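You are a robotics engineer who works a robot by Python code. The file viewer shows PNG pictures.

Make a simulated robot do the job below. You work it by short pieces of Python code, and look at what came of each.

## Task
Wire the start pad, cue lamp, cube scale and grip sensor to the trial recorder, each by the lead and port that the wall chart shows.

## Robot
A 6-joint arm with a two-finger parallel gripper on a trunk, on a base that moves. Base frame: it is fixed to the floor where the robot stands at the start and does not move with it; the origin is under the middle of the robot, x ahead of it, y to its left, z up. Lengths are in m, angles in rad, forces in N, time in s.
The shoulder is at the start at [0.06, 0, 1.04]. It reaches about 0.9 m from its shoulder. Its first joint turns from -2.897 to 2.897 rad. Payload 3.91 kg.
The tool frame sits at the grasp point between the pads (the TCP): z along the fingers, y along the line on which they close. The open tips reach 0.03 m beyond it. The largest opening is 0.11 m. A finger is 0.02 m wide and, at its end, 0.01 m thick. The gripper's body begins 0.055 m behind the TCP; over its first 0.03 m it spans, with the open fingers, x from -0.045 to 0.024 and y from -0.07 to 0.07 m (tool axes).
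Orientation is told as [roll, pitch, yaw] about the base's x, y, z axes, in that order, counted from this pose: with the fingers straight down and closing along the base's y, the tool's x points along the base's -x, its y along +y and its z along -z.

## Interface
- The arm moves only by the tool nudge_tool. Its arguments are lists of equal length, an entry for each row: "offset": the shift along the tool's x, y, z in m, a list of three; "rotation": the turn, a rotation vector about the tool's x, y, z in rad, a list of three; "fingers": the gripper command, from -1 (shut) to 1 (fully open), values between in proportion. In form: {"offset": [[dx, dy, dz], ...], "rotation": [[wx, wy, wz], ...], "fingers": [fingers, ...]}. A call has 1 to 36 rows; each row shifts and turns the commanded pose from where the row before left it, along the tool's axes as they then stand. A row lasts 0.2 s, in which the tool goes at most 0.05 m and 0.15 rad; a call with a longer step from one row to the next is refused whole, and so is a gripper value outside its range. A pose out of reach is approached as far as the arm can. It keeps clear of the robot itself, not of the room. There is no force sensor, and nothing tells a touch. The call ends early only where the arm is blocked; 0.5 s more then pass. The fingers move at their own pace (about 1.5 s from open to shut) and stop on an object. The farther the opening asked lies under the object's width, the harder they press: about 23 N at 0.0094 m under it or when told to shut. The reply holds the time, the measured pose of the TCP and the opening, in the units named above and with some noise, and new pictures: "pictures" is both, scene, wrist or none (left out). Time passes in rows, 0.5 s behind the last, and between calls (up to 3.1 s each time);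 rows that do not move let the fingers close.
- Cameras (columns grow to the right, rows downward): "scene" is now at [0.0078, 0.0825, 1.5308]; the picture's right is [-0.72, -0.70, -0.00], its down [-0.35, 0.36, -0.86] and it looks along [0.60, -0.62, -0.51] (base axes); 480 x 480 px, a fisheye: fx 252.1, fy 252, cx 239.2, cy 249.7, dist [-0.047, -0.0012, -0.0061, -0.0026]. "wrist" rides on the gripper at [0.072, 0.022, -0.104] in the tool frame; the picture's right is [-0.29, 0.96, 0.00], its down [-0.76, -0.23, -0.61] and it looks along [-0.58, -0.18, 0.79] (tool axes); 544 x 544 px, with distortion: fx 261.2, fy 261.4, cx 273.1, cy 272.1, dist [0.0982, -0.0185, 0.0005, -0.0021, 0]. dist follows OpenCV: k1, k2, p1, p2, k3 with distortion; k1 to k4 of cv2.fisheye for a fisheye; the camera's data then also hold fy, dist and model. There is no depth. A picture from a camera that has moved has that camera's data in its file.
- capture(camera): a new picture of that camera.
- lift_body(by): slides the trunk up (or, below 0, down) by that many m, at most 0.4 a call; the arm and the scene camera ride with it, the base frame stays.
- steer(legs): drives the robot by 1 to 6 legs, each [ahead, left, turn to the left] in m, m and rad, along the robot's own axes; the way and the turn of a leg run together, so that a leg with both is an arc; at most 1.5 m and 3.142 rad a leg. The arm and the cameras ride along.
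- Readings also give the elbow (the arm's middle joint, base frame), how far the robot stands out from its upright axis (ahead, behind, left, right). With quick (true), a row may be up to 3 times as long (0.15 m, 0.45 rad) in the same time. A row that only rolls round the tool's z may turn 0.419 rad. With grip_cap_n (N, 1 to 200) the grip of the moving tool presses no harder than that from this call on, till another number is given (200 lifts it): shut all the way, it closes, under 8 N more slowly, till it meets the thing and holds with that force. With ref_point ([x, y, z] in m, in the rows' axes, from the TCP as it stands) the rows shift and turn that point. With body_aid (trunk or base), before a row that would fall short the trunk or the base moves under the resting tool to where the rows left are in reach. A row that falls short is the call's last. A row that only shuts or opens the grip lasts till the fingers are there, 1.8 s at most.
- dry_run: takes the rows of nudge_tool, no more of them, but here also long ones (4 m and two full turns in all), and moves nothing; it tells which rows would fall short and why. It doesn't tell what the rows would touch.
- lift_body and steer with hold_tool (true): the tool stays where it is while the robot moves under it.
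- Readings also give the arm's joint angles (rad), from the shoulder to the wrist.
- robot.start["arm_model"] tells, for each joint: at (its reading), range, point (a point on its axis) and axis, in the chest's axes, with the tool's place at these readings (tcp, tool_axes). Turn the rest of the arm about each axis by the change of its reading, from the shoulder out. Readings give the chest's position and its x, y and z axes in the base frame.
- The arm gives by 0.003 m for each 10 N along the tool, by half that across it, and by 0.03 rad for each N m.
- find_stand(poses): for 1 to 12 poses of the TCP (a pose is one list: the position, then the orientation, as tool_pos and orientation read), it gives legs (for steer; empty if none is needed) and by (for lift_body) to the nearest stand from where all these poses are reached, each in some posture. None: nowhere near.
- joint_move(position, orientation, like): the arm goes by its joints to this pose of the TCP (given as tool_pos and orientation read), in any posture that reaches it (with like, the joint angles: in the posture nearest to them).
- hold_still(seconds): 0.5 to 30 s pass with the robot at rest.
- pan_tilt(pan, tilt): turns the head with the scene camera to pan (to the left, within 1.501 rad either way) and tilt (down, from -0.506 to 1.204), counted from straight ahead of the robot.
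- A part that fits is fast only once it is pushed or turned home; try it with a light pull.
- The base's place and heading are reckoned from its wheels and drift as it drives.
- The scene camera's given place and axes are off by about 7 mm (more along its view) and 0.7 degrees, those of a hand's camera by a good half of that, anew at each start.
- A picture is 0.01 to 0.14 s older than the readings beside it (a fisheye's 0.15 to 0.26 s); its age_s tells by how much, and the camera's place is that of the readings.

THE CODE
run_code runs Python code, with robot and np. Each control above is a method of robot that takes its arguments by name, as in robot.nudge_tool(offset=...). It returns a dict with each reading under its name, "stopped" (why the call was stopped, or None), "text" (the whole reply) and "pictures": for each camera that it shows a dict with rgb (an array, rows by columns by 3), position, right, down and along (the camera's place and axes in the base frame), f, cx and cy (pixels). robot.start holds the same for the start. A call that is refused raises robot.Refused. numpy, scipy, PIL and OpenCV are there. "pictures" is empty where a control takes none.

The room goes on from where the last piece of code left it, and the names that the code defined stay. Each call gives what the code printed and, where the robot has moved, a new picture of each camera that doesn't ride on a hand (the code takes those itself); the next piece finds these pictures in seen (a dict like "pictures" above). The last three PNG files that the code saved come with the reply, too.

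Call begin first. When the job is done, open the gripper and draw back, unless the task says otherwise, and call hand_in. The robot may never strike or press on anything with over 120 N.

Request:
begin()

```text
The code runs in /workdir/runs/start0.
clock: 0.0
tool_pos: [0.2268, -0.3723, 1.0967]
orientation: [0.0, 0.0, 0.001]
opening: 0.1101
joint angles: [1.15, 0.309, 0.0, 1.452, 0.0, 1.379, -1.15]
elbow: [0.0941, -0.0745, 1.3951]
trunk travel left (down, up): [-0.48, 0.11]
robot x, y, heading: [0.0005, 0.0001, -0.003]
stands out: [0.296, 0.296, 0.296, 0.441]
chest position: [-0.0002, -0.0005, 1.0409]
chest axes: [[1.0, 0.0, 0.0], [0.0, 1.0, 0.0003], [0.0, -0.0003, 1.0]]
head pan, tilt: [-0.801, 0.532]
at 0 s; pictures: scene
```

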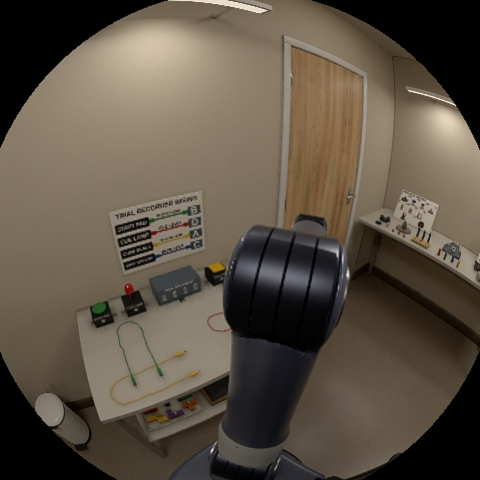

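```python
import json
from PIL import Image
s=robot.start
for k,v in s.items():
    if k=='pictures':
        for c,p in v.items():
            print(c,{a:b for a,b in p.items() if a!='rgb'})
    else: print(k,v)
def save(p,name,scale=2,crop=None):
    im=Image.fromarray(p['rgb'])
    if crop: im=im.crop(crop)
    im=im.resize((int(im.width*scale),int(im.height*scale)),Image.LANCZOS)
    im.save(name)
r=robot.capture(camera='wrist'); print(r['text'])
w=r['pictures']['wrist']; print({a:b for a,b in w.items() if a!='rgb'})
save(w,'w.png',2)
r=robot.capture(camera='scene'); sc=r['pictures']['scene']
save(sc,'s.png',4,(60,170,300,440))
```

```text
stopped None
text clock: 0.0
tool_pos: [0.2268, -0.3723, 1.0967]
orientation: [0.0, 0.0, 0.001]
opening: 0.1101
joint angles: [1.15, 0.309, 0.0, 1.452, 0.0, 1.379, -1.15]
elbow: [0.0941, -0.0745, 1.3951]
trunk travel left (down, up): [-0.48, 0.11]
robot x, y, heading: [0.0005, 0.0001, -0.003]
stands out: [0.296, 0.296, 0.296, 0.441]
chest position: [-0.0002, -0.0005, 1.0409]
chest axes: [[1.0, 0.0, 0.0], [0.0, 1.0, 0.0003], [0.0, -0.0003, 1.0]]
head pan, tilt: [-0.801, 0.532]
clock 0.0
tool_pos [0.2268, -0.3723, 1.0967]
orientation [0.0, 0.0, 0.001]
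opening 0.1101
joint angles [1.15, 0.309, 0.0, 1.452, 0.0, 1.379, -1.15]
elbow [0.0941, -0.0745, 1.3951]
trunk travel left (down, up) [-0.48, 0.11]
robot x, y, heading [0.0005, 0.0001, -0.003]
stands out [0.296, 0.296, 0.296, 0.441]
chest position [-0.0002, -0.0005, 1.0409]
chest axes [[1.0, 0.0, 0.0], [0.0, 1.0, 0.0003], [0.0, -0.0003, 1.0]]
head pan, tilt [-0.801, 0.532]
scene {'position': array([0.0078, 0.0825, 1.5308]), 'right': array([-7.178e-01, -6.963e-01, -2.000e-04]), 'down': array([-0.3536,  0.3647, -0.8614]), 'along': array([ 0.5998, -0.6182, -0.5079]), 'f': 252.1, 'cx': 239.2, 'cy': 249.7, 'fy': 252.0, 'dist': array([-0.047 , -0.0012, -0.0061, -0.0026]), 'model': 'fisheye', 'age_s': 0.242}
wrist {'position': array([ 0.1527, -0.3496,  1.2015]), 'right': array([2.90e-01, 9.57e-01, 6.00e-04]), 'down': array([ 0.7601, -0.2307,  0.6074]), 'along': array([ 0.5815, -0.1757, -0.7944]), 'f': 261.2, 'cx': 273.1, 'cy': 272.1, 'fy': 261.4, 'dist': array([ 0.0982, -0.0185,  0.0005, -0.0021,  0.    ]), 'model': 'radial', 'age_s': 0.053}
arm_model {'at': [1.14965, 0.3098, 0.0, 1.45281, 0.0, 1.37881, -1.14965], 'range': [[-2.86234, 2.86234], [-1.46608, 2.05949], [0.0, 0.0], [0.03491, 2.6529], [-2.86234, 2.86234], [-2.00713, 2.00713], [-3.00197, 3.00197]], 'point': [[0.06, 0.0003, -0.1655], [0.06, 0.0003, 0.0002], [0.0736, -0.03, 0.1042], [0.0936, -0.0748, 0.356], [0.1344, -0.1659, 0.3061], [0.2262, -0.3706, 0.2626], [0.2262, -0.3706, 0.1926]], 'axis': [[0.0, -0.0003, -1.0], [0.9126, 0.4089, -0.0001], [0.0, 0.0, 0.0], [0.9126, 0.4089, -0.0001], [0.4014, -0.8959, -0.1904], [0.9126, 0.4089, -0.0001], [0.0, -0.0004, -1.0]], 'slides': [False, False, False, False, False, False, False], 'tcp': [0.2262, -0.3707, 0.0576], 'tool_axes': [[-1.0, 0.0, 0.0], [0.0, 1.0, -0.0004], [0.0, -0.0004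, -1.0]]}
taken
{'position': array([ 0.1527, -0.3496,  1.2015]), 'right': array([2.90e-01, 9.57e-01, 6.00e-04]), 'down': array([ 0.7601, -0.2307,  0.6074]), 'along': array([ 0.5815, -0.1757, -0.7944]), 'f': 261.2, 'cx': 273.1, 'cy': 272.1, 'fy': 261.4, 'dist': array([ 0.0982, -0.0185,  0.0005, -0.0021,  0.    ]), 'model': 'radial', 'age_s': 0.053}
at 0 s; pictures: w.png, s.png
```

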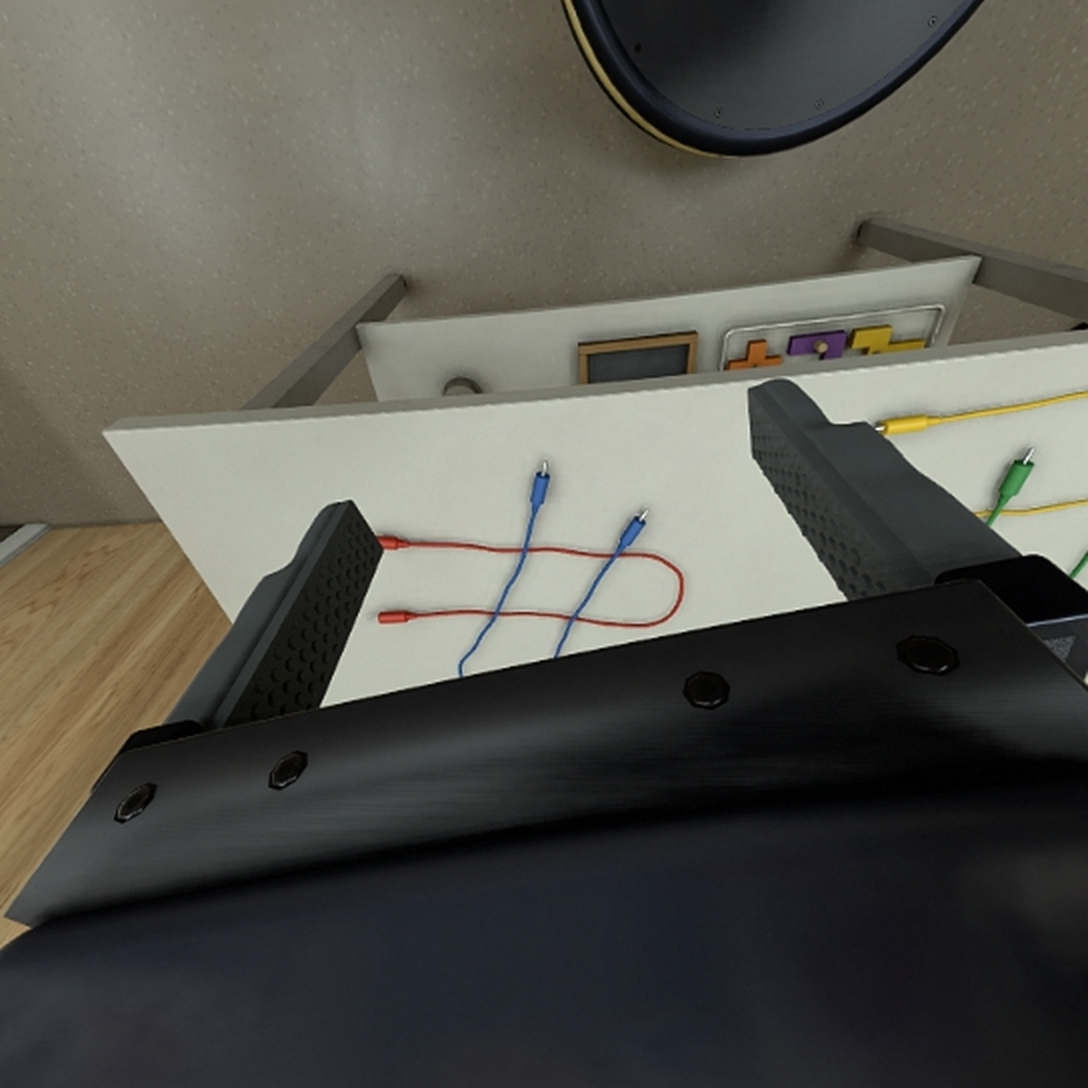

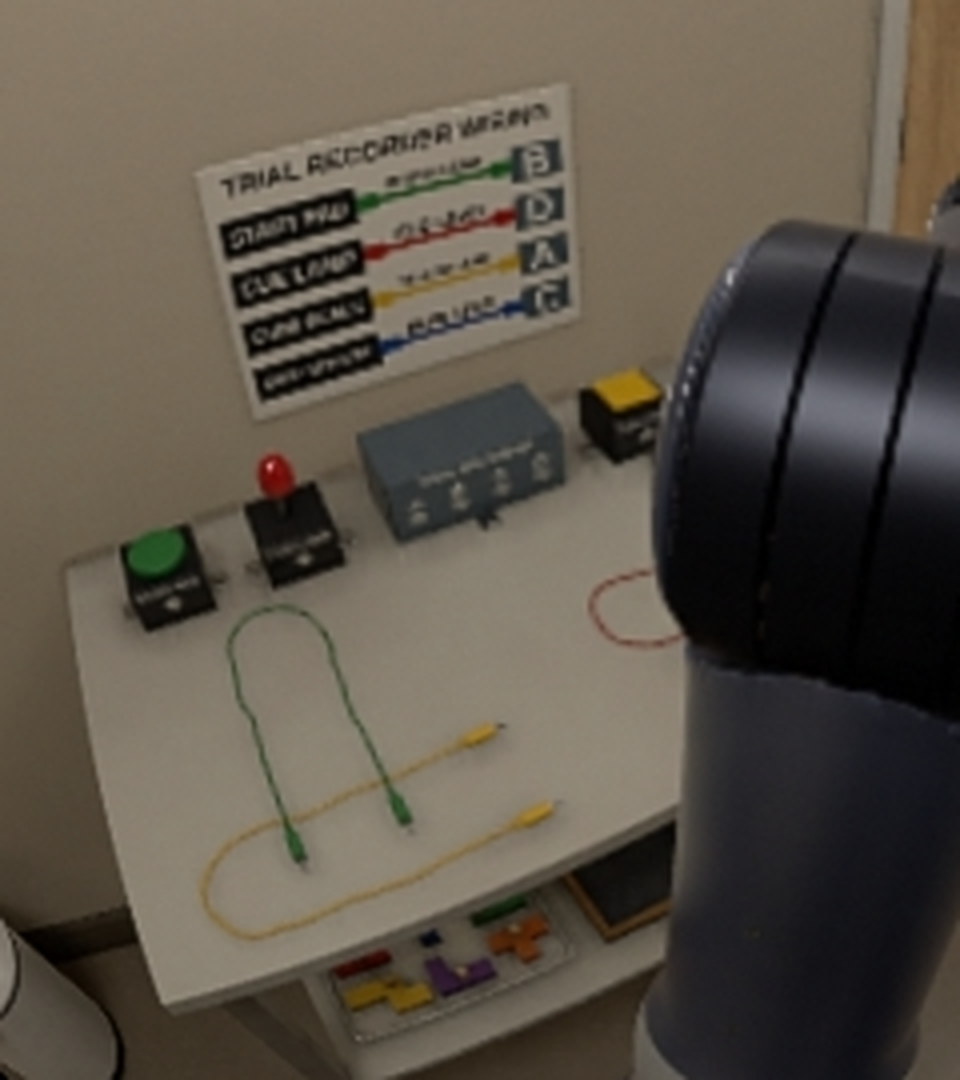

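```python
import cv2, pickle, time
from scipy.spatial.transform import Rotation as Rot
from PIL import ImageDraw
np.set_printoptions(precision=4,suppress=True,linewidth=150)
R0=np.diag([-1.,1,-1])
def o2R(o): return Rot.from_euler('xyz',o).as_matrix()@R0
def R2o(R): return Rot.from_matrix(R@R0.T).as_euler('xyz')
def KD(p): return np.array([[p['f'],0,p['cx']],[0,p['fy'],p['cy']],[0,0,1.]]),np.array(p['dist'],float)
def camR(p): return np.stack([p['right'],p['down'],p['along']],1)
def rayc(p,uv):
    K,D=KD(p); uv=np.array(uv,float).reshape(-1,1,2)
    if p['model']=='fisheye': n=cv2.fisheye.undistortPoints(uv,K,D)
    else: n=cv2.undistortPointsIter(uv,K,D,None,None,(3,100,1e-9))
    n=n.reshape(-1,2); d=np.c_[n,np.ones(len(n))]; return d/np.linalg.norm(d,axis=1,keepdims=True)
def ray(p,uv): return rayc(p,uv)@camR(p).T
def onz(p,uv,z):
    d=ray(p,uv); t=(z-p['position'][2])/d[:,2]; return p['position']+d*t[:,None]
def proj(p,X):
    X=np.array(X,float).reshape(-1,3); c=(X-p['position'])@camR(p); K,D=KD(p)
    if p['model']=='fisheye': u,_=cv2.fisheye.projectPoints(c.reshape(-1,1,3),np.zeros(3),np.zeros(3),K,D)
    else: u,_=cv2.projectPoints(c,np.zeros(3),np.zeros(3),K,D)
    return u.reshape(-1,2)
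def tri(obs):
    A=np.zeros((3,3));b=np.zeros(3)
    for p,uv in obs:
        d=ray(p,uv)[0]; M=np.eye(3)-np.outer(d,d); A+=M;b+=M@p['position']
    X=np.linalg.solve(A,b)
    return X,[np.round(proj(p,X)[0]-np.array(uv),1) for p,uv in obs]
w0=w; s0=sc
# green plug 1 (right one in scene), yellow
def S(u,v): return (60+u/4-0.5+0.125,170+v/4-0.5+0.125)
print(tri([(s0,S(400,808)),(w0,(1015/2,477/2))]))
print(tri([(s0,S(535,815)),(w0,(905/2,425/2))]))
for z in (0.75,):
    print(onz(s0,[S(165,1005),S(65,565),S(680,805),S(400,540),S(565,478),S(150,630),S(215,607),S(620,462)],z))
    print(onz(w0,[(52,216),(540,170)],z))
```

```text
(array([ 0.4997, -0.0373,  0.795 ]), [array([0.3, 0.5]), array([0.1, 1.2])])
(array([ 0.4219, -0.1249,  0.7917]), [array([0.2, 0.2]), array([0.1, 0.6])])
[[ 0.4773  0.2627  0.75  ]
 [ 1.0971  0.135   0.75  ]
 [ 0.3665 -0.2385  0.75  ]
 [ 0.8454 -0.2498  0.75  ]
 [ 0.8001 -0.4649  0.75  ]
 [ 0.9111  0.0695  0.75  ]
 [ 0.894  -0.0153  0.75  ]
 [ 0.7762 -0.534   0.75  ]]
[[ 0.2494 -0.7879  0.75  ]
 [ 0.4114  0.0143  0.75  ]]
at 0 s; pictures: none, as the robot has not moved
```

```python
ST={'r':robot.start,'g':1.0}
PICS={}
def upd(r):
    if 'tool_pos' in r: ST['r']=r
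    if r.get('stopped'): print('STOPPED:',r['stopped'])
    return r
def cur(): return np.array(ST['r']['tool_pos'],float),o2R(ST['r']['orientation'])
def rows_to(p0,Ra,p1,Rb,step=0.04,astep=0.12,nmin=1):
    rv=Rot.from_matrix(Ra.T@Rb).as_rotvec()
    n=max(nmin,int(np.ceil(np.linalg.norm(p1-p0)/step)),int(np.ceil(np.linalg.norm(rv)/astep)))
    off=[];rot=[];R=Ra.copy()
    for i in range(n):
        off.append((R.T@(p1-p0)/n).tolist()); rot.append((rv/n).tolist()); R=R@Rot.from_rotvec(rv/n).as_matrix()
    return off,rot
def run_rows(off,rot,g=None,**kw):
    if g is not None: ST['g']=g
    for i in range(0,len(off),36):
        r=upd(robot.nudge_tool(offset=off[i:i+36],rotation=rot[i:i+36],fingers=[ST['g']]*len(off[i:i+36]),**kw))
        if r.get('stopped'): break
    return r
def state():
    r=ST['r']; print('t',r['clock'],'pos',r['tool_pos'],'ori',r['orientation'],'open',r['opening'],'q',r['joint angles'],'base',r['robot x, y, heading'],'chest z',r['chest position'][2])
def move(p,R=None,g=None,step=0.04,astep=0.12,v=True,**kw):
    p0,Ra=cur()
    if R is None: R=Ra
    R=np.array(R,float)
    if R.shape==(3,): R=o2R(R)
    off,rot=rows_to(p0,Ra,np.array(p,float),R,step,astep)
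    r=run_rows(off,rot,g,**kw)
    if v: state()
    return r
def dry(p,R):
    p0,Ra=cur(); R=np.array(R,float)
    if R.shape==(3,): R=o2R(R)
    off,rot=rows_to(p0,Ra,np.array(p,float),R,0.1,0.3)
    return robot.dry_run(offset=off,rotation=rot,fingers=[ST['g']]*len(off))['text']
def cap(name,cam='wrist',scale=2,crop=None,sv=True):
    p=robot.capture(camera=cam)['pictures'][cam]
    p=dict(p); p['tp'],p['tR']=cur(); p['base']=ST['r']['robot x, y, heading']; PICS[name]=p
    if sv: save(p,name+'.png',scale,crop)
    return p
PICS['w0']=w0;PICS['s0']=s0
print(dry([0.5,-0.3,1.1],[0,-0.5,-0.19]))
r=move([0.5,-0.3,1.1],[0,-0.5,-0.19]); print(r['text'])
cap('w1')
```

```text
every row is in reach
t 2.5 pos [0.5002, -0.2995, 1.0996] ori [0.0, -0.495, -0.193] open 0.1101 q [0.682, 0.424, 0.0, 1.37, 0.284, 0.922, -0.614] base [0.0005, 0.0001, -0.003] chest z 1.0409
clock: 2.5
tool_pos: [0.5002, -0.2995, 1.0996]
orientation: [0.0, -0.495, -0.193]
opening: 0.1101
joint angles: [0.682, 0.424, 0.0, 1.37, 0.284, 0.922, -0.614]
elbow: [0.154, -0.0792, 1.3819]
joints allow a turn about the tool's z of: [3.491, -2.269]
trunk travel left (down, up): [-0.48, 0.11]
robot x, y, heading: [0.0005, 0.0001, -0.003]
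stands out: [0.535, 0.296, 0.296, 0.369]
chest position: [0.0003, -0.0004, 1.0409]
chest axes: [[1.0, 0.0, -0.0005], [0.0, 1.0, 0.0002], [0.0005, -0.0002, 1.0]]
head pan, tilt: [-0.801, 0.532]
at 3 s; pictures: scene, w1.png
```

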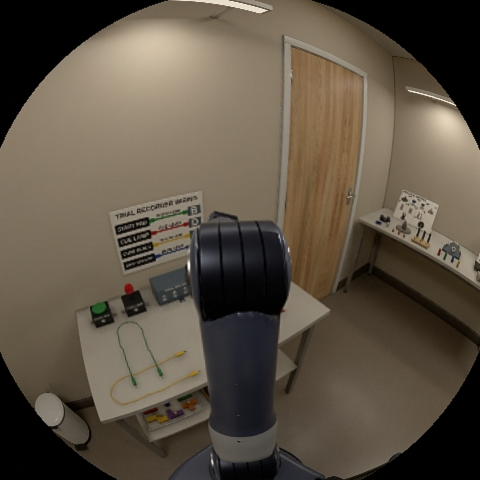

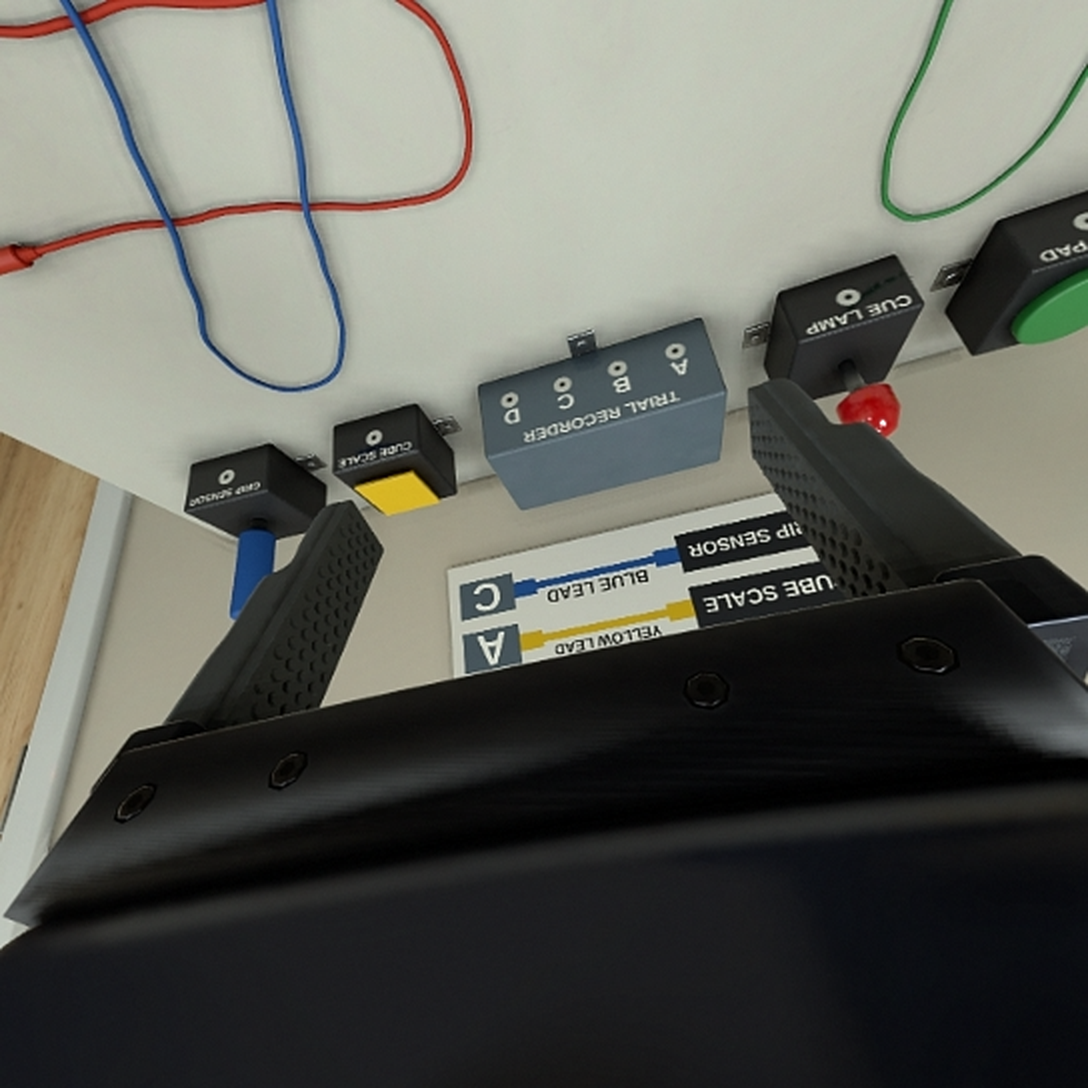

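```python
print(dry([0.55,-0.25,1.15],[0,-1.0,-0.19]))
r=move([0.55,-0.25,1.15],[0,-1.0,-0.19])
p=cap('w2',sv=False)
Image.fromarray(p['rgb'][:400][::-1,::-1]).resize((1088,800),Image.LANCZOS).save('w2.png')
r=move([0.55,-0.05,1.1],[0,-0.0,-0.19])
p=cap('w3')
r=move([0.50,-0.45,1.1],[0,-0.0,-0.19])
p=cap('w4')
```

```text
every row is in reach
t 3.9 pos [0.55, -0.2506, 1.1517] ori [-0.002, -1.003, -0.186] open 0.1101 q [0.599, 0.295, 0.0, 1.599, 0.899, 0.442, -1.08] base [0.0005, 0.0001, -0.003] chest z 1.0409
t 6.2 pos [0.5491, -0.0478, 1.1004] ori [-0.002, -0.005, -0.186] open 0.1101 q [0.099, 0.529, 0.0, 1.143, -0.003, 1.464, 0.087] base [0.0005, 0.0001, -0.003] chest z 1.0398
t 9.4 pos [0.4984, -0.4494, 1.1004] ori [0.004, 0.003, -0.195] open 0.1101 q [0.799, 1.021, 0.0, 0.311, 0.0, 1.812, -0.606] base [0.0005, 0.0001, -0.003] chest z 1.0406
at 9 s; pictures: scene, w2.png, w3.png, w4.png
```

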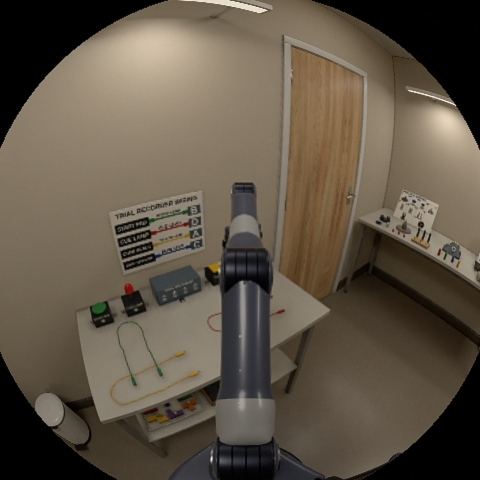

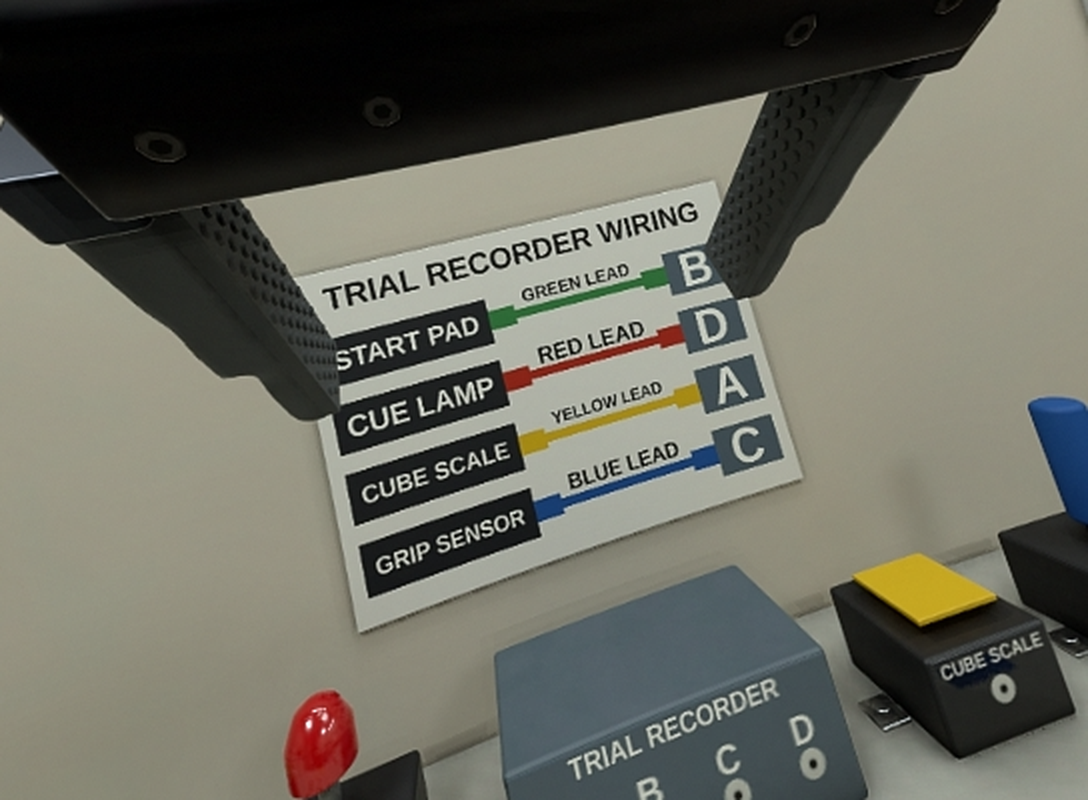

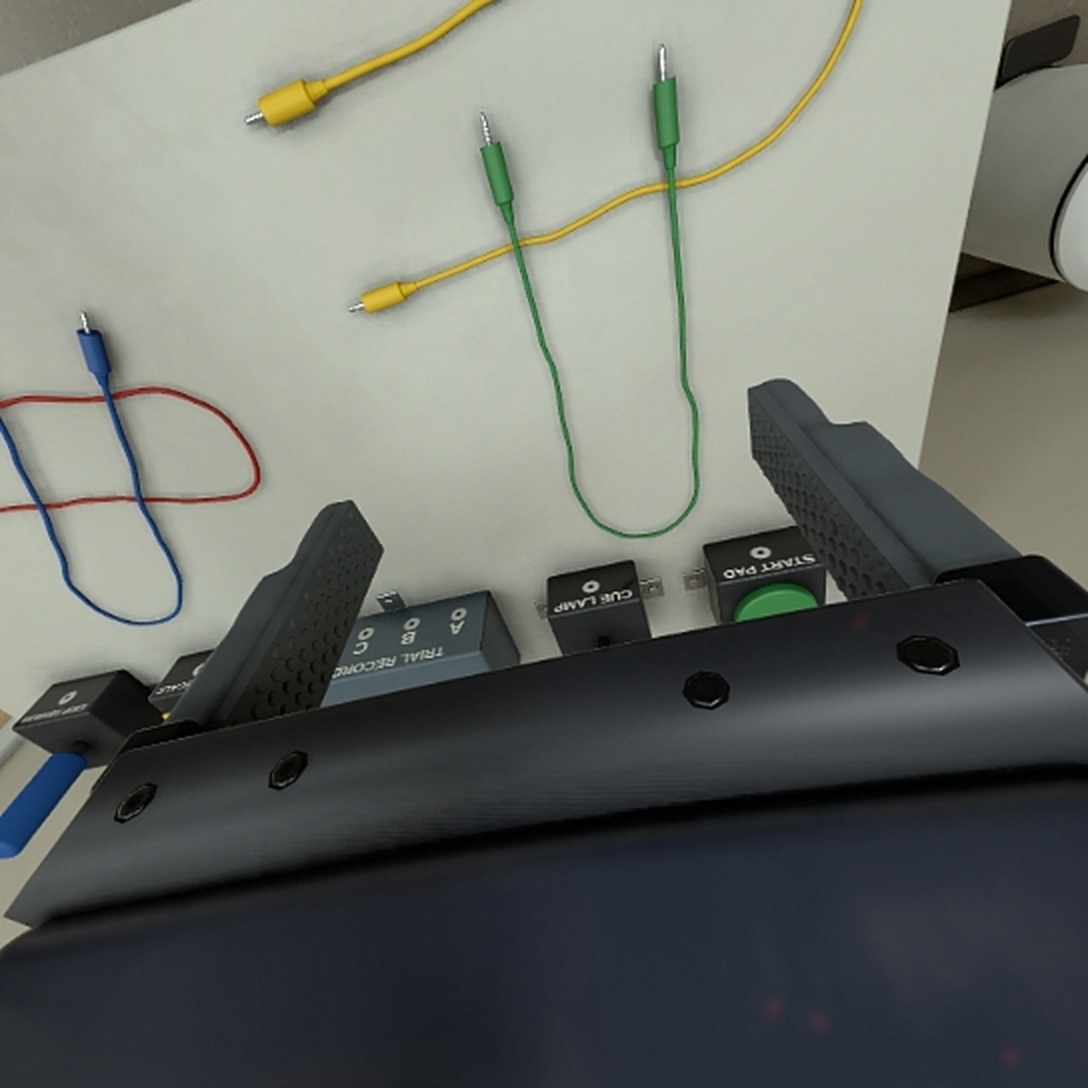

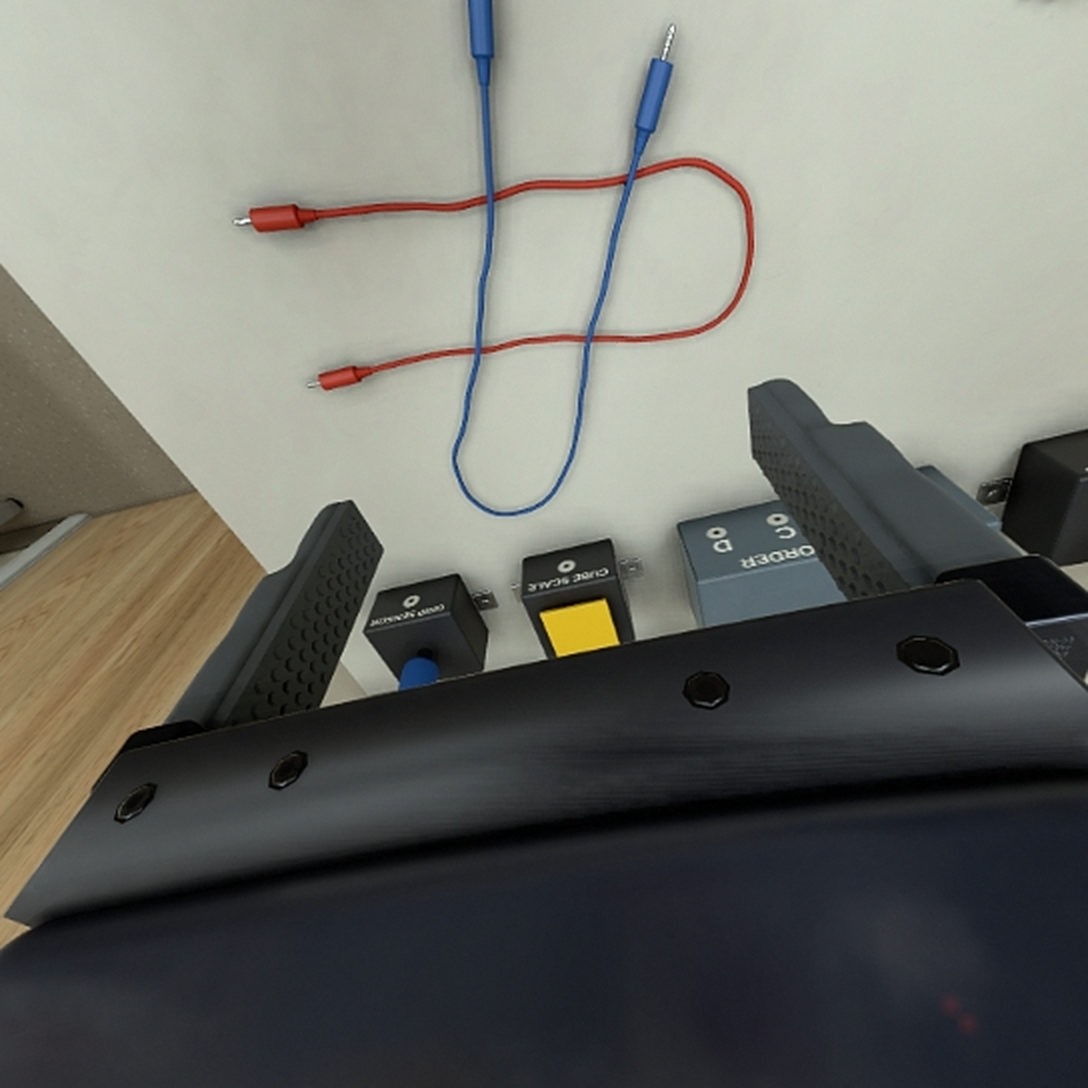

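```python
def H(u,v,s=2): return ((u+0.5)/s-0.5,(v+0.5)/s-0.5)
def H2(u,v): return (543-((u+0.5)/2-0.5),399-((v+0.5)/2-0.5))
P=PICS
obs={
'A':[('w1',H(675,351)),('w3',H(458,614))],
'B':[('w1',H(617,369)),('w3',H(411,624))],
'C':[('w1',H(562,385)),('w3',H(366,634)),('w4',H(777,520)),('w2',H2(737,793))],
'D':[('w1',H(510,400)),('w4',H(716,533)),('w2',H2(813,764))],
'scale':[('w1',H(374,438)),('w4',H(566,566)),('w2',H2(1003,688))],
'grip':[('w1',H(226,477)),('w4',H(411,601)),('w3',H(68,697))],
'lamp':[('w1',H(848,297)),('w3',H(591,586))],
'pad':[('w1',H(1086,219)),('w3',H(761,552))],
'btip':[('w0',H(646,510)),('w3',H(83,312)),('w4',H(673,24))],
'bfront':[('w0',H(639,520)),('w3',H(88,332)),('w4',H(662,62))],
'gtip':[('w0',H(1033,447)),('w3',H(482,113))],
}
X0={}
for k,o in obs.items():
    X,res=tri([(P[n],uv) for n,uv in o]); X0[k]=X; print(k,X,res)
print(onz(P['w4'],[H(0,265),H(190,490),H(330,660)],0.785))
print(onz(P['w3'],[H(0,75),H(190,0),H(1010,0),H(920,465)],0.785))
print(onz(P['w0'],[H(104,431),H(1087,343)],0.785))
```

```text
A [ 0.7715 -0.2643  0.832 ] [array([-0.1,  0.4]), array([ 0. , -0.3])]
B [ 0.762  -0.3141  0.8316] [array([-0. ,  0.2]), array([ 0. , -0.2])]
C [ 0.7506 -0.3624  0.8317] [array([ 0.3, -0.3]), array([-0.5, -0.7]), array([-1. , -0.1]), array([2.2, 2.6])]
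D [ 0.7372 -0.4104  0.8335] [array([-0.3, -0.5]), array([-0.4, -0.8]), array([2. , 2.9])]
scale [ 0.7099 -0.5427  0.8335] [array([-0.2, -0.5]), array([-0.3, -0.5]), array([1.9, 2. ])]
grip [ 0.6834 -0.6992  0.8286] [array([ 0.8, -0.5]), array([-0.5,  0.4]), array([-0.5,  0.1])]
lamp [ 0.7989 -0.1312  0.832 ] [array([-0.1,  0.4]), array([ 0. , -0.3])]
pad [0.8322 0.0216 0.8296] [array([-0.5,  1.3]), array([-0. , -0.8])]
btip [ 0.4291 -0.3388  0.8093] [array([0.6, 0.3]), array([-1.2, -1.7]), array([-1. ,  2.9])]
bfront [ 0.4389 -0.3477  0.8089] [array([0.1, 0.6]), array([-0.6, -1.7]), array([-0.6,  1.7])]
gtip [ 0.4602 -0.043   0.8082] [array([-1. ,  0.8]), array([ 0.3, -1.7])]
[[ 0.3321 -0.7775  0.785 ]
 [ 0.5084 -0.818   0.785 ]
 [ 0.7442 -0.8697  0.785 ]]
[[ 0.3302 -0.2806  0.785 ]
 [ 0.3547 -0.1614  0.785 ]
 [ 0.5577  0.2255  0.785 ]
 [ 0.8408  0.1681  0.785 ]]
[[ 0.2407 -0.7533  0.785 ]
 [ 0.3948 -0.0092  0.785 ]]
at 9 s; pictures: none, as the robot has not moved
```

```python
L=[];C=[]
for i in range(10):
    r=upd(robot.hold_still(seconds=0.5)); L.append(list(r['tool_pos'])+list(r['orientation'])+list(r['joint angles']))
    p=robot.capture(camera='wrist')['pictures']['wrist']
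    tp,tR=cur()
    C.append(list(p['position'])+list(tR.T@(p['position']-tp))+list(Rot.from_matrix(camR(p)).as_rotvec()))
L=np.array(L);C=np.array(C)
print(L);print(L.std(0));print(C);print(C.std(0))
print(robot.capture(camera='wrist').keys())
```

```text
[[ 0.4985 -0.4495  1.1001  0.004   0.003  -0.195   0.799   1.023   0.      0.311   0.      1.812  -0.606 ]
 [ 0.4985 -0.4495  1.1     0.004   0.003  -0.195   0.799   1.023   0.      0.311   0.      1.812  -0.606 ]
 [ 0.4985 -0.4495  1.1001  0.004   0.003  -0.195   0.799   1.023   0.      0.311   0.      1.812  -0.606 ]
 [ 0.4985 -0.4495  1.1001  0.004   0.003  -0.195   0.799   1.023   0.      0.311   0.      1.812  -0.606 ]
 [ 0.4985 -0.4495  1.1001  0.004   0.003  -0.195   0.799   1.023   0.      0.311   0.      1.812  -0.606 ]
 [ 0.4985 -0.4495  1.1001  0.004   0.003  -0.195   0.799   1.023   0.      0.311   0.      1.812  -0.606 ]
 [ 0.4985 -0.4495  1.1001  0.004   0.003  -0.195   0.799   1.023   0.      0.311   0.      1.812  -0.606 ]
 [ 0.4985 -0.4495  1.1001  0.004   0.003  -0.195   0.799   1.023   0.      0.311   0.      1.812  -0.606 ]
 [ 0.4985 -0.4495  1.1001  0.004   0.003  -0.195   0.799   1.023   0.      0.311   0.      1.812  -0.606 ]
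 [ 0.4985 -0.4495  1.1001  0.004   0.003  -0.195   0.799   1.023   0.      0.311   0.      1.812  -0.606 ]]
[0. 0. 0. 0. 0. 0. 0. 0. 0. 0. 0. 0. 0.]
[[ 0.4315 -0.4154  1.2056  0.0727  0.0209 -0.1052  2.1871  1.3145  0.4443]
 [ 0.4315 -0.4154  1.2056  0.0727  0.0209 -0.1053  2.1873  1.3146  0.4443]
 [ 0.4315 -0.4154  1.2056  0.0727  0.0209 -0.1052  2.1872  1.3146  0.4443]
 [ 0.4315 -0.4154  1.2056  0.0727  0.0209 -0.1052  2.1871  1.3145  0.4443]
 [ 0.4315 -0.4154  1.2056  0.0727  0.0209 -0.1052  2.1872  1.3146  0.4443]
 [ 0.4315 -0.4154  1.2056  0.0727  0.0209 -0.1052  2.1872  1.3146  0.4443]
 [ 0.4315 -0.4154  1.2056  0.0727  0.0209 -0.1052  2.1872  1.3146  0.4443]
 [ 0.4315 -0.4154  1.2056  0.0727  0.0209 -0.1052  2.1871  1.3145  0.4443]
 [ 0.4315 -0.4154  1.2056  0.0727  0.0209 -0.1052  2.1871  1.3145  0.4443]
 [ 0.4315 -0.4154  1.2056  0.0727  0.0209 -0.1052  2.1872  1.3146  0.4443]]
[0.     0.     0.     0.     0.     0.     0.0001 0.     0.    ]
dict_keys(['stopped', 'text', 'taken', 'pictures'])
at 15 s; pictures: scene
```

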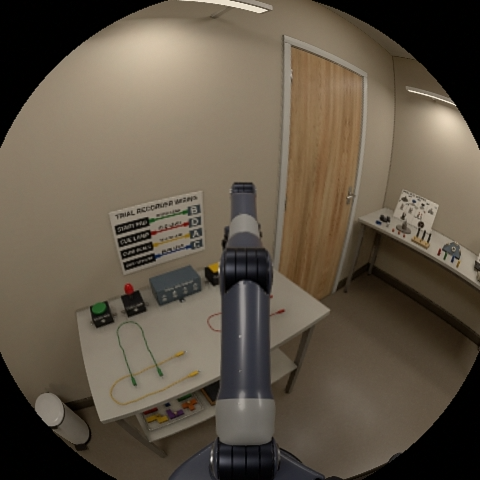

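```python
PICS['w0']=dict(w0); PICS['w0']['tp']=np.array(robot.start['tool_pos']); PICS['w0']['tR']=o2R(robot.start['orientation'])
for n in ['w0','w1','w2','w3','w4']:
    p=PICS[n]; print(n,p['tR'].T@(p['position']-p['tp']),Rot.from_matrix(p['tR'].T@camR(p)).as_rotvec(),p['age_s'])
AM=robot.start['arm_model']
def fk(q,chest=None,axes=None):
    T=np.eye(4)
    for i in range(7):
        a=np.array(AM['axis'][i]); 
        if np.linalg.norm(a)<.5: continue
        a=a/np.linalg.norm(a); pt=np.array(AM['point'][i]); R=Rot.from_rotvec(a*(q[i]-AM['at'][i])).as_matrix()
        M=np.eye(4);M[:3,:3]=R;M[:3,3]=pt-R@pt; T=T@M
    p=T[:3,:3]@np.array(AM['tcp'])+T[:3,3]; R=T[:3,:3]@np.array(AM['tool_axes']).T
    if chest is not None:
        A=np.array(axes).T; p=A@p+np.array(chest); R=A@R
    return p,R
r=ST['r']; p,R=fk(r['joint angles'],r['chest position'],r['chest axes']); print(p,R2o(R),r['tool_pos'],r['orientation'])
```

```text
w0 [ 0.0741  0.0228 -0.1048] [-0.4498 -0.6058  1.7909] 0.053
w1 [ 0.0719  0.0225 -0.1058] [-0.4523 -0.6069  1.7903] 0.031
w2 [ 0.0729  0.0236 -0.1055] [-0.4477 -0.6072  1.7916] 0.056
w3 [ 0.0729  0.0213 -0.1047] [-0.4485 -0.6048  1.7903] 0.035
w4 [ 0.0727  0.0209 -0.1052] [-0.4489 -0.6057  1.788 ] 0.045
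[ 0.4985 -0.4501  1.1001] [ 0.0028  0.0046 -0.193 ] [0.4985, -0.4495, 1.1001] [0.004, 0.003, -0.195]
at 15 s; pictures: none, as the robot has not moved
```

```python
PSI=-0.2035
def Rz(a): return Rot.from_rotvec([0,0,a]).as_matrix()
def T2B(x): return np.array(x,float)@Rz(PSI).T
def B2T(x): return np.array(x,float)@Rz(PSI)
print(B2T(onz(P['w3'],[H(0,75),H(190,0),H(1010,0),H(920,465)],0.80)))
print(B2T(onz(P['w0'],[H(104,431),H(1087,343)],0.80)))
for k in X0: print(k,B2T(X0[k]))
move([0.45,-0.1,1.1],[0,0,0])
def base_to(u,v,h=0.0,**kw):
    x,y,th=ST['r']['robot x, y, heading']; t=T2B([u,v,0]); d=Rz(-th)@(t-np.array([x,y,0])); dh=PSI+h-th
    legs=[]
    if abs(dh)>0.02:
        legs.append([0,0,float(dh)]); d=Rz(-dh)@d
    legs.append([float(d[0]),float(d[1]),0])
    r=upd(robot.steer(legs=legs,**kw)); state(); print('base in table frame',B2T([*r['robot x, y, heading'][:2],0]),r['robot x, y, heading'][2]-PSI); return r
r=base_to(0.035,-0.05)
print(r['text'])
r=upd(robot.pan_tilt(pan=0.0,tilt=0.75))
```

```text
[[ 0.3835 -0.1976  0.8   ]
 [ 0.3834 -0.0803  0.8   ]
 [ 0.4996  0.3247  0.8   ]
 [ 0.7782  0.3256  0.8   ]]
[[ 0.3819 -0.6755  0.8   ]
 [ 0.3824  0.057   0.8   ]]
A [ 0.809 -0.103  0.832]
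B [ 0.8097 -0.1536  0.8316]
C [ 0.8084 -0.2032  0.8317]
D [ 0.805  -0.253   0.8335]
scale [ 0.8049 -0.388   0.8335]
grip [ 0.8106 -0.5467  0.8286]
lamp [0.8089 0.033  0.832 ]
pad [0.8107 0.1893 0.8296]
btip [ 0.4887 -0.2451  0.8093]
bfront [ 0.5001 -0.2519  0.8089]
gtip [0.4594 0.0509 0.8082]
t 17.3 pos [0.4501, -0.1032, 1.0975] ori [-0.003, 0.004, -0.004] open 0.1101 q [0.257, 0.3, 0.0, 1.464, -0.003, 1.381, -0.253] base [0.0005, 0.0001, -0.003] chest z 1.0408
t 19.3 pos [0.4442, -0.2457, 1.0971] ori [-0.003, 0.005, -0.207] open 0.1101 q [0.257, 0.3, 0.0, 1.464, -0.003, 1.381, -0.253] base [0.0214, -0.0601, -0.206] chest z 1.0398
base in table frame [ 0.0331 -0.0545  0.    ] -0.0025000000000000022
clock: 19.3
tool_pos: [0.4442, -0.2457, 1.0971]
orientation: [-0.003, 0.005, -0.207]
opening: 0.1101
joint angles: [0.257, 0.3, 0.0, 1.464, -0.003, 1.381, -0.253]
elbow: [0.153, -0.1035, 1.3969]
trunk travel left (down, up): [-0.48, 0.11]
robot x, y, heading: [0.0214, -0.0601, -0.206]
stands out: [0.498, 0.296, 0.296, 0.296]
chest position: [0.0224, -0.0549, 1.0398]
chest axes: [[0.9796, -0.201, -0.0005], [0.201, 0.9796, -0.0002], [0.0006, 0.0001, 1.0]]
head pan, tilt: [-0.801, 0.532]
at 21 s; pictures: scene
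```

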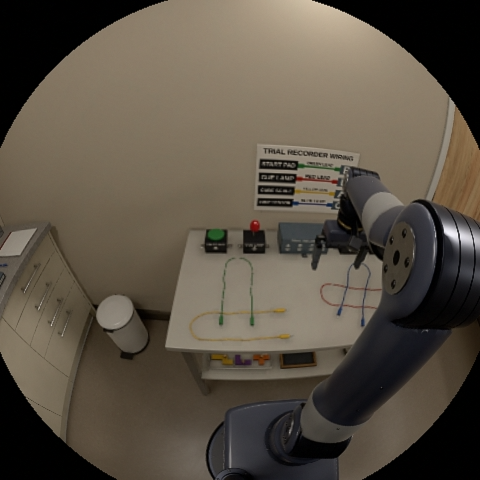

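```python
from scipy.optimize import least_squares
def TR(phi,th,roll=0.0):
    # tool rotation (base frame): tool x toward table-frame direction phi, fingers leaning th toward that direction
    d=np.array([np.cos(phi+PSI),np.sin(phi+PSI),0]);ez=np.array([0,0,1.])
    z=np.sin(th)*d-np.cos(th)*ez; x=np.cos(th)*d+np.sin(th)*ez
    return Rot.from_rotvec(d*roll).as_matrix()@np.stack([x,np.cross(z,x),z],1)
IDX=[0,1,3,4,5,6]
RNG=np.array(AM['range'])
def ik(p,R,q0,chest=None,axes=None):
    if chest is None: chest=ST['r']['chest position']
    if axes is None: axes=ST['r']['chest axes']
    def f(x):
        q=np.zeros(7);q[IDX]=x; pp,RR=fk(q,chest,axes)
        return np.r_[pp-p,0.2*Rot.from_matrix(RR@R.T).as_rotvec()]
    s=least_squares(f,np.array(q0)[IDX],method='lm',max_nfev=200); q=np.zeros(7);q[IDX]=s.x
    return q,np.linalg.norm(s.fun)
def plan(wps,start=None,q0=None,chest=None,pr=True):
    # wps: (u,v,z,phi,th), phi unwrapped
    q=np.array(ST['r']['joint angles'] if q0 is None else q0,float); a=np.array(ST['w'] if start is None else start,float); ok=True
    for b in wps:
        b=np.array(b,float); n=max(1,int(np.ceil(max(np.linalg.norm(b[:3]-a[:3])/0.05,abs(b[3:]-a[3:]).max()/0.2))))
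        mm=9;me=0;m5=9
        for i in range(1,n+1):
            w=a+(b-a)*i/n; q,e=ik(T2B(w[:3]),TR(w[3],w[4]),q,chest)
            m=np.minimum(q-RNG[:,0],RNG[:,1]-q)[IDX].min(); mm=min(mm,m);me=max(me,e);m5=min(m5,abs(q[5]))
        if pr: print(b,'q',q.round(2),'margin %.2f err %.4f minq5 %.2f'%(mm,me,m5))
        ok&=(mm>0.03 and me<1e-4); a=b
    return ok
def go(wps,g=None,step=0.04,astep=0.13,v=True,settle=0,**kw):
    # open-loop from the commanded pose ST['cp'],ST['cR'] through table-frame waypoints
    if np.ndim(wps[0])==0: wps=[wps]
    a=np.array(ST['w'],float); p,R=ST['cp'],ST['cR']; off=[];rot=[]
    for b in wps:
        b=np.array(b,float); n=max(1,int(np.ceil(max(np.linalg.norm(b[:3]-a[:3])/step,np.linalg.norm(b[3:]-a[3:])/astep))))
        for i in range(1,n+1):
            w=a+(b-a)*i/n; p1=T2B(w[:3]);R1=TR(w[3],w[4])
            off.append((R.T@(p1-p)).tolist()); rot.append(Rot.from_matrix(R.T@R1).as_rotvec().tolist()); p,R=p1,R1
        a=b
    for i in range(settle): off.append([0,0,0]);rot.append([0,0,0])
    r=run_rows(off,rot,g,**kw); ST['w']=a;ST['cp']=p;ST['cR']=R
    tp,tR=cur(); e=B2T(tp-p); er=B2T(Rot.from_matrix(tR@R.T).as_rotvec())
    if v: print('t',r['clock'],'cmd',a,'err mm',(e*1000).round(1),'mrad',(er*1000).round(0),'open',r['opening'],'q',r['joint angles'])
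    if np.linalg.norm(e)>0.008 or np.linalg.norm(er)>0.04: print('!!! large deviation',r['text'])
    return r
def sync(phi_near=None):
    tp,tR=cur(); ST['cp']=tp;ST['cR']=tR
    y=B2T(tR[:,1]); phi=np.arctan2(y[1],y[0])+np.pi/2
    if phi_near is None: phi_near=ST['w'][3]
    phi=phi_near+(phi-phi_near+np.pi)%(2*np.pi)-np.pi
    d=np.array([np.cos(phi),np.sin(phi),0]); z=B2T(tR[:,2]); th=np.arctan2(z@d,-z[2])
    ST['w']=np.r_[B2T(tp),phi,th]; print('sync',ST['w'])
PI=np.pi
sync(PI)
print(TR(PI,0), cur()[1])
plan([(0.70,-0.18,0.95,PI,-0.5)])
```

```text
sync [ 0.4846 -0.1509  1.0972  3.1381  0.005 ]
[[-0.9794  0.2021  0.    ]
 [ 0.2021  0.9794  0.    ]
 [ 0.      0.     -1.    ]] [[-0.9786  0.2055 -0.0055]
 [ 0.2055  0.9787 -0.0019]
 [ 0.005  -0.003  -1.    ]]
[ 0.7    -0.18    0.95    3.1416 -0.5   ] q [ 0.25  0.81  0.    1.25  0.21  0.61 -0.4 ] margin 0.76 err 0.0000 minq5 0.61
at 21 s; pictures: none, as the robot has not moved
```

```python
go([(0.66,-0.18,1.0,PI,-0.5),(0.73,-0.18,0.88,PI,-0.5)],settle=2)
p=cap('c1')
uv=proj(p,[X0[k] for k in 'ABCD']); print(uv)
save(p,'c1z.png',6,(int(uv[:,0].min())-25,int(uv[:,1].min())-30,int(uv[:,0].max())+25,int(uv[:,1].max())+30))
```

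```text
t 24.0 cmd [ 0.73   -0.18    0.88    3.1416 -0.5   ] err mm [-0.1 -0.3  0.6] mrad [3. 1. 2.] open 0.1101 q [0.243, 0.979, 0.0, 1.162, 0.236, 0.524, -0.417]
[[387.4504 224.8175]
 [322.3971 241.7119]
 [265.034  255.7497]
 [209.877  269.7627]]
at 24 s; pictures: scene, c1.png, c1z.png
```

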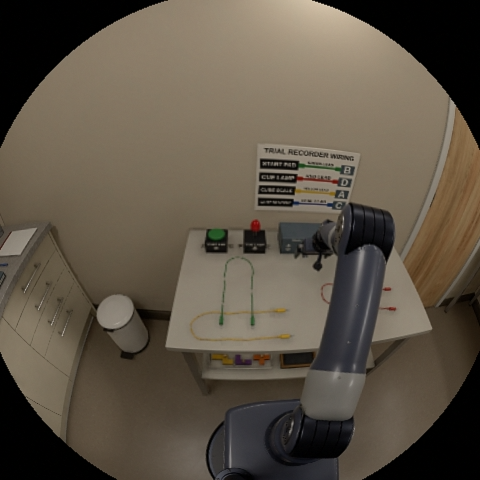

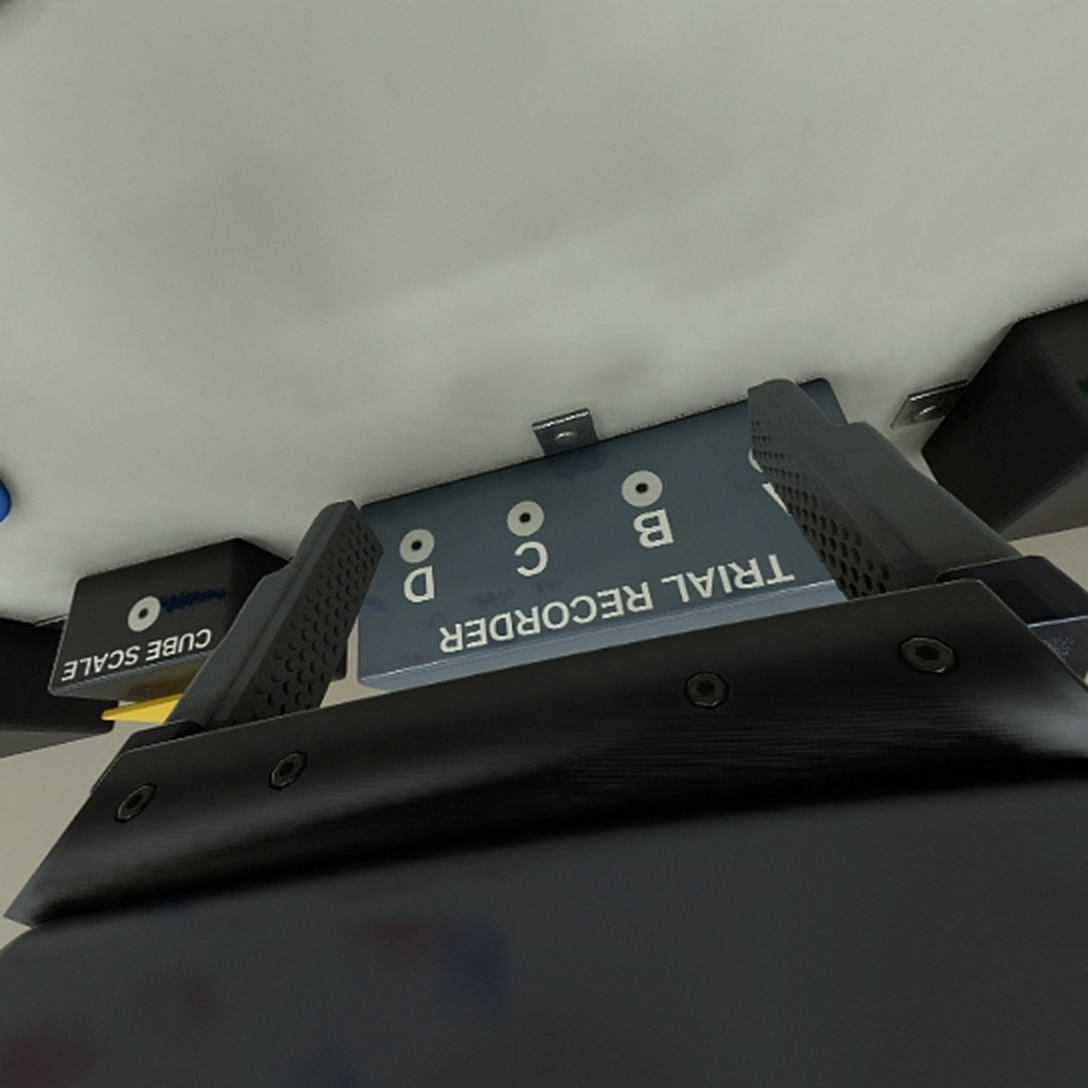

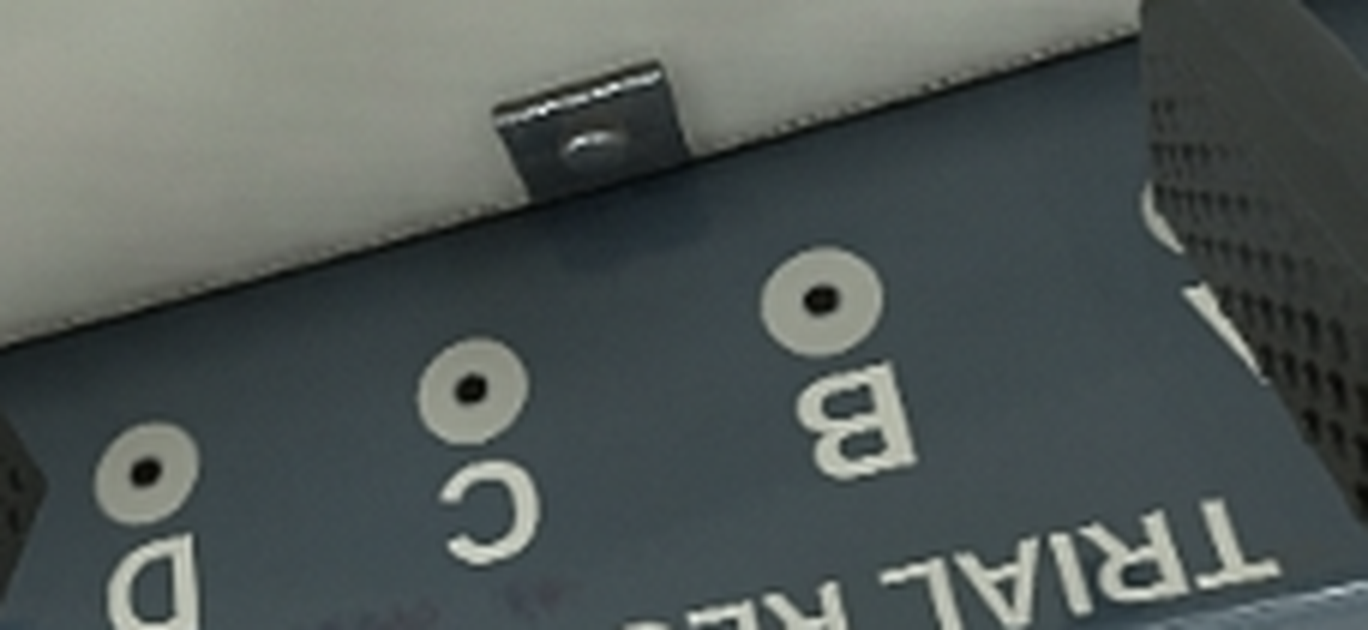

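```python
from scipy import ndimage as ndi
def rectify(p,org,ex,ey,nx,ny,res):
    # org (table frame) at the picture's centre; ex right, ey down
    i,j=np.meshgrid(np.arange(nx)-(nx-1)/2,np.arange(ny)-(ny-1)/2)
    X=np.array(org)+res*(i[...,None]*np.array(ex)+j[...,None]*np.array(ey))
    uv=proj(p,T2B(X.reshape(-1,3))).reshape(ny,nx,2).astype(np.float32)
    return cv2.remap(p['rgb'],uv[...,0],uv[...,1],cv2.INTER_CUBIC)
def ringT(n,res,ro=0.008,ri=0.0023):
    i,j=np.meshgrid(np.arange(n)-(n-1)/2,np.arange(n)-(n-1)/2); r=np.hypot(i,j)*res
    T=((r<ro)&(r>ri)).astype(np.float32); return cv2.GaussianBlur(T,(0,0),0.0004/res)
def find_ring(p,Xt,search=0.008,res=0.0002):
    n=int(0.021/res)|1; N=(n+2*int(search/res))|1
    im=rectify(p,Xt,[0,-1,0],[0,0,-1],N,N,res); g=im.astype(np.float32).mean(2)
    M=cv2.matchTemplate(g,ringT(n,res),cv2.TM_CCOEFF_NORMED); j,i=np.unravel_index(M.argmax(),M.shape)
    if not(0<i<M.shape[1]-1 and 0<j<M.shape[0]-1): return None,0,im
    di=0.5*(M[j,i-1]-M[j,i+1])/(M[j,i-1]-2*M[j,i]+M[j,i+1]); dj=0.5*(M[j-1,i]-M[j+1,i])/(M[j-1,i]-2*M[j,i]+M[j+1,i])
    c=(M.shape[0]-1)/2; X=np.array(Xt)+res*np.array([0,-(i+di-c),-(j+dj-c)])
    return proj(p,T2B(X))[0],float(M.max()),im
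SK={k:B2T(X0[k]) for k in ['pad','lamp','A','B','C','D','scale','grip']}
for k in SK: SK[k][0]=0.809; SK[k][2]=0.831
for k in 'ABCD': print(k,find_ring(PICS['c1'],SK[k])[:2])
_cap=cap
def cap(name,cam='wrist',scale=2,crop=None,sv=True):
    p=_cap(name,cam,scale,crop,sv); r=ST['r']; p['q']=r['joint angles'];p['chest']=r['chest position'];p['axes']=r['chest axes']; p['cp']=ST.get('cp');p['cR']=ST.get('cR'); return p
cap('c1',sv=False)
views=[(0.72,-0.10,0.90,PI,-0.6),(0.70,-0.12,0.93,PI+0.5,-0.5),(0.70,-0.22,0.93,PI-0.0,-0.3),(0.72,-0.15,0.92,PI-0.6,-0.4),(0.68,-0.17,0.95,PI-1.0,0.0),(0.68,-0.18,0.95,PI/2,0.0),(0.70,-0.22,0.93,0.6,0.5),(0.73,-0.22,0.90,0.0,0.6),(0.74,-0.18,0.87,0.0,0.52),(0.72,-0.15,0.87,0.0,0.7)]
plan(views)
```

```text
A (array([393.8067, 225.7446]), 0.1754034012556076)
B (array([320.4092, 243.7371]), 0.9488988518714905)
C (array([262.1165, 258.7118]), 0.9385938048362732)
D (array([207.9176, 272.399 ]), 0.9427337646484375)
[ 0.72   -0.1     0.9     3.1416 -0.6   ] q [ 0.1   0.88  0.    1.34  0.17  0.33 -0.24] margin 1.13 err 0.0000 minq5 0.33
[ 0.7    -0.12    0.93    3.6416 -0.5   ] q [ 0.22  0.85  0.    1.23  0.5   0.73 -1.04] margin 1.20 err 0.0000 minq5 0.45
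[ 0.7    -0.22    0.93    3.1416 -0.3   ] q [ 0.3   0.92  0.    1.04  0.11  0.89 -0.36] margin 1.01 err 0.0000 minq5 0.75
[ 0.72   -0.15    0.92    2.5416 -0.4   ] q [ 0.1   0.92  0.    1.1  -0.27  0.78  0.66] margin 1.04 err 0.0000 minq5 0.77
[ 0.68   -0.17    0.95    2.1416  0.    ] q [0.2  0.96 0.   0.88 0.   1.3  0.8 ] margin 0.70 err 0.0000 minq5 1.07
[ 0.68   -0.18    0.95    1.5708  0.    ] q [0.22 0.97 0.   0.86 0.   1.31 1.35] margin 0.70 err 0.0000 minq5 1.31
[ 0.7  -0.22  0.93  0.6   0.5 ] q [0.41 0.95 0.   1.05 0.53 0.93 1.86] margin 0.68 err 0.0000 minq5 0.93
[ 0.73 -0.22  0.9   0.    0.6 ] q [0.32 0.95 0.   1.19 0.41 0.46 2.51] margin 0.49 err 0.0000 minq5 0.46
[ 0.74 -0.18  0.87  0.    0.52] q [0.24 1.02 0.   1.13 0.25 0.5  2.72] margin 0.28 err 0.0000 minq5 0.47
[ 0.72 -0.15  0.87  0.    0.7 ] q [0.2  0.94 0.   1.37 0.78 0.18 2.22] margin 0.78 err 0.0000 minq5 0.18
at 24 s; pictures: none, as the robot has not moved
```

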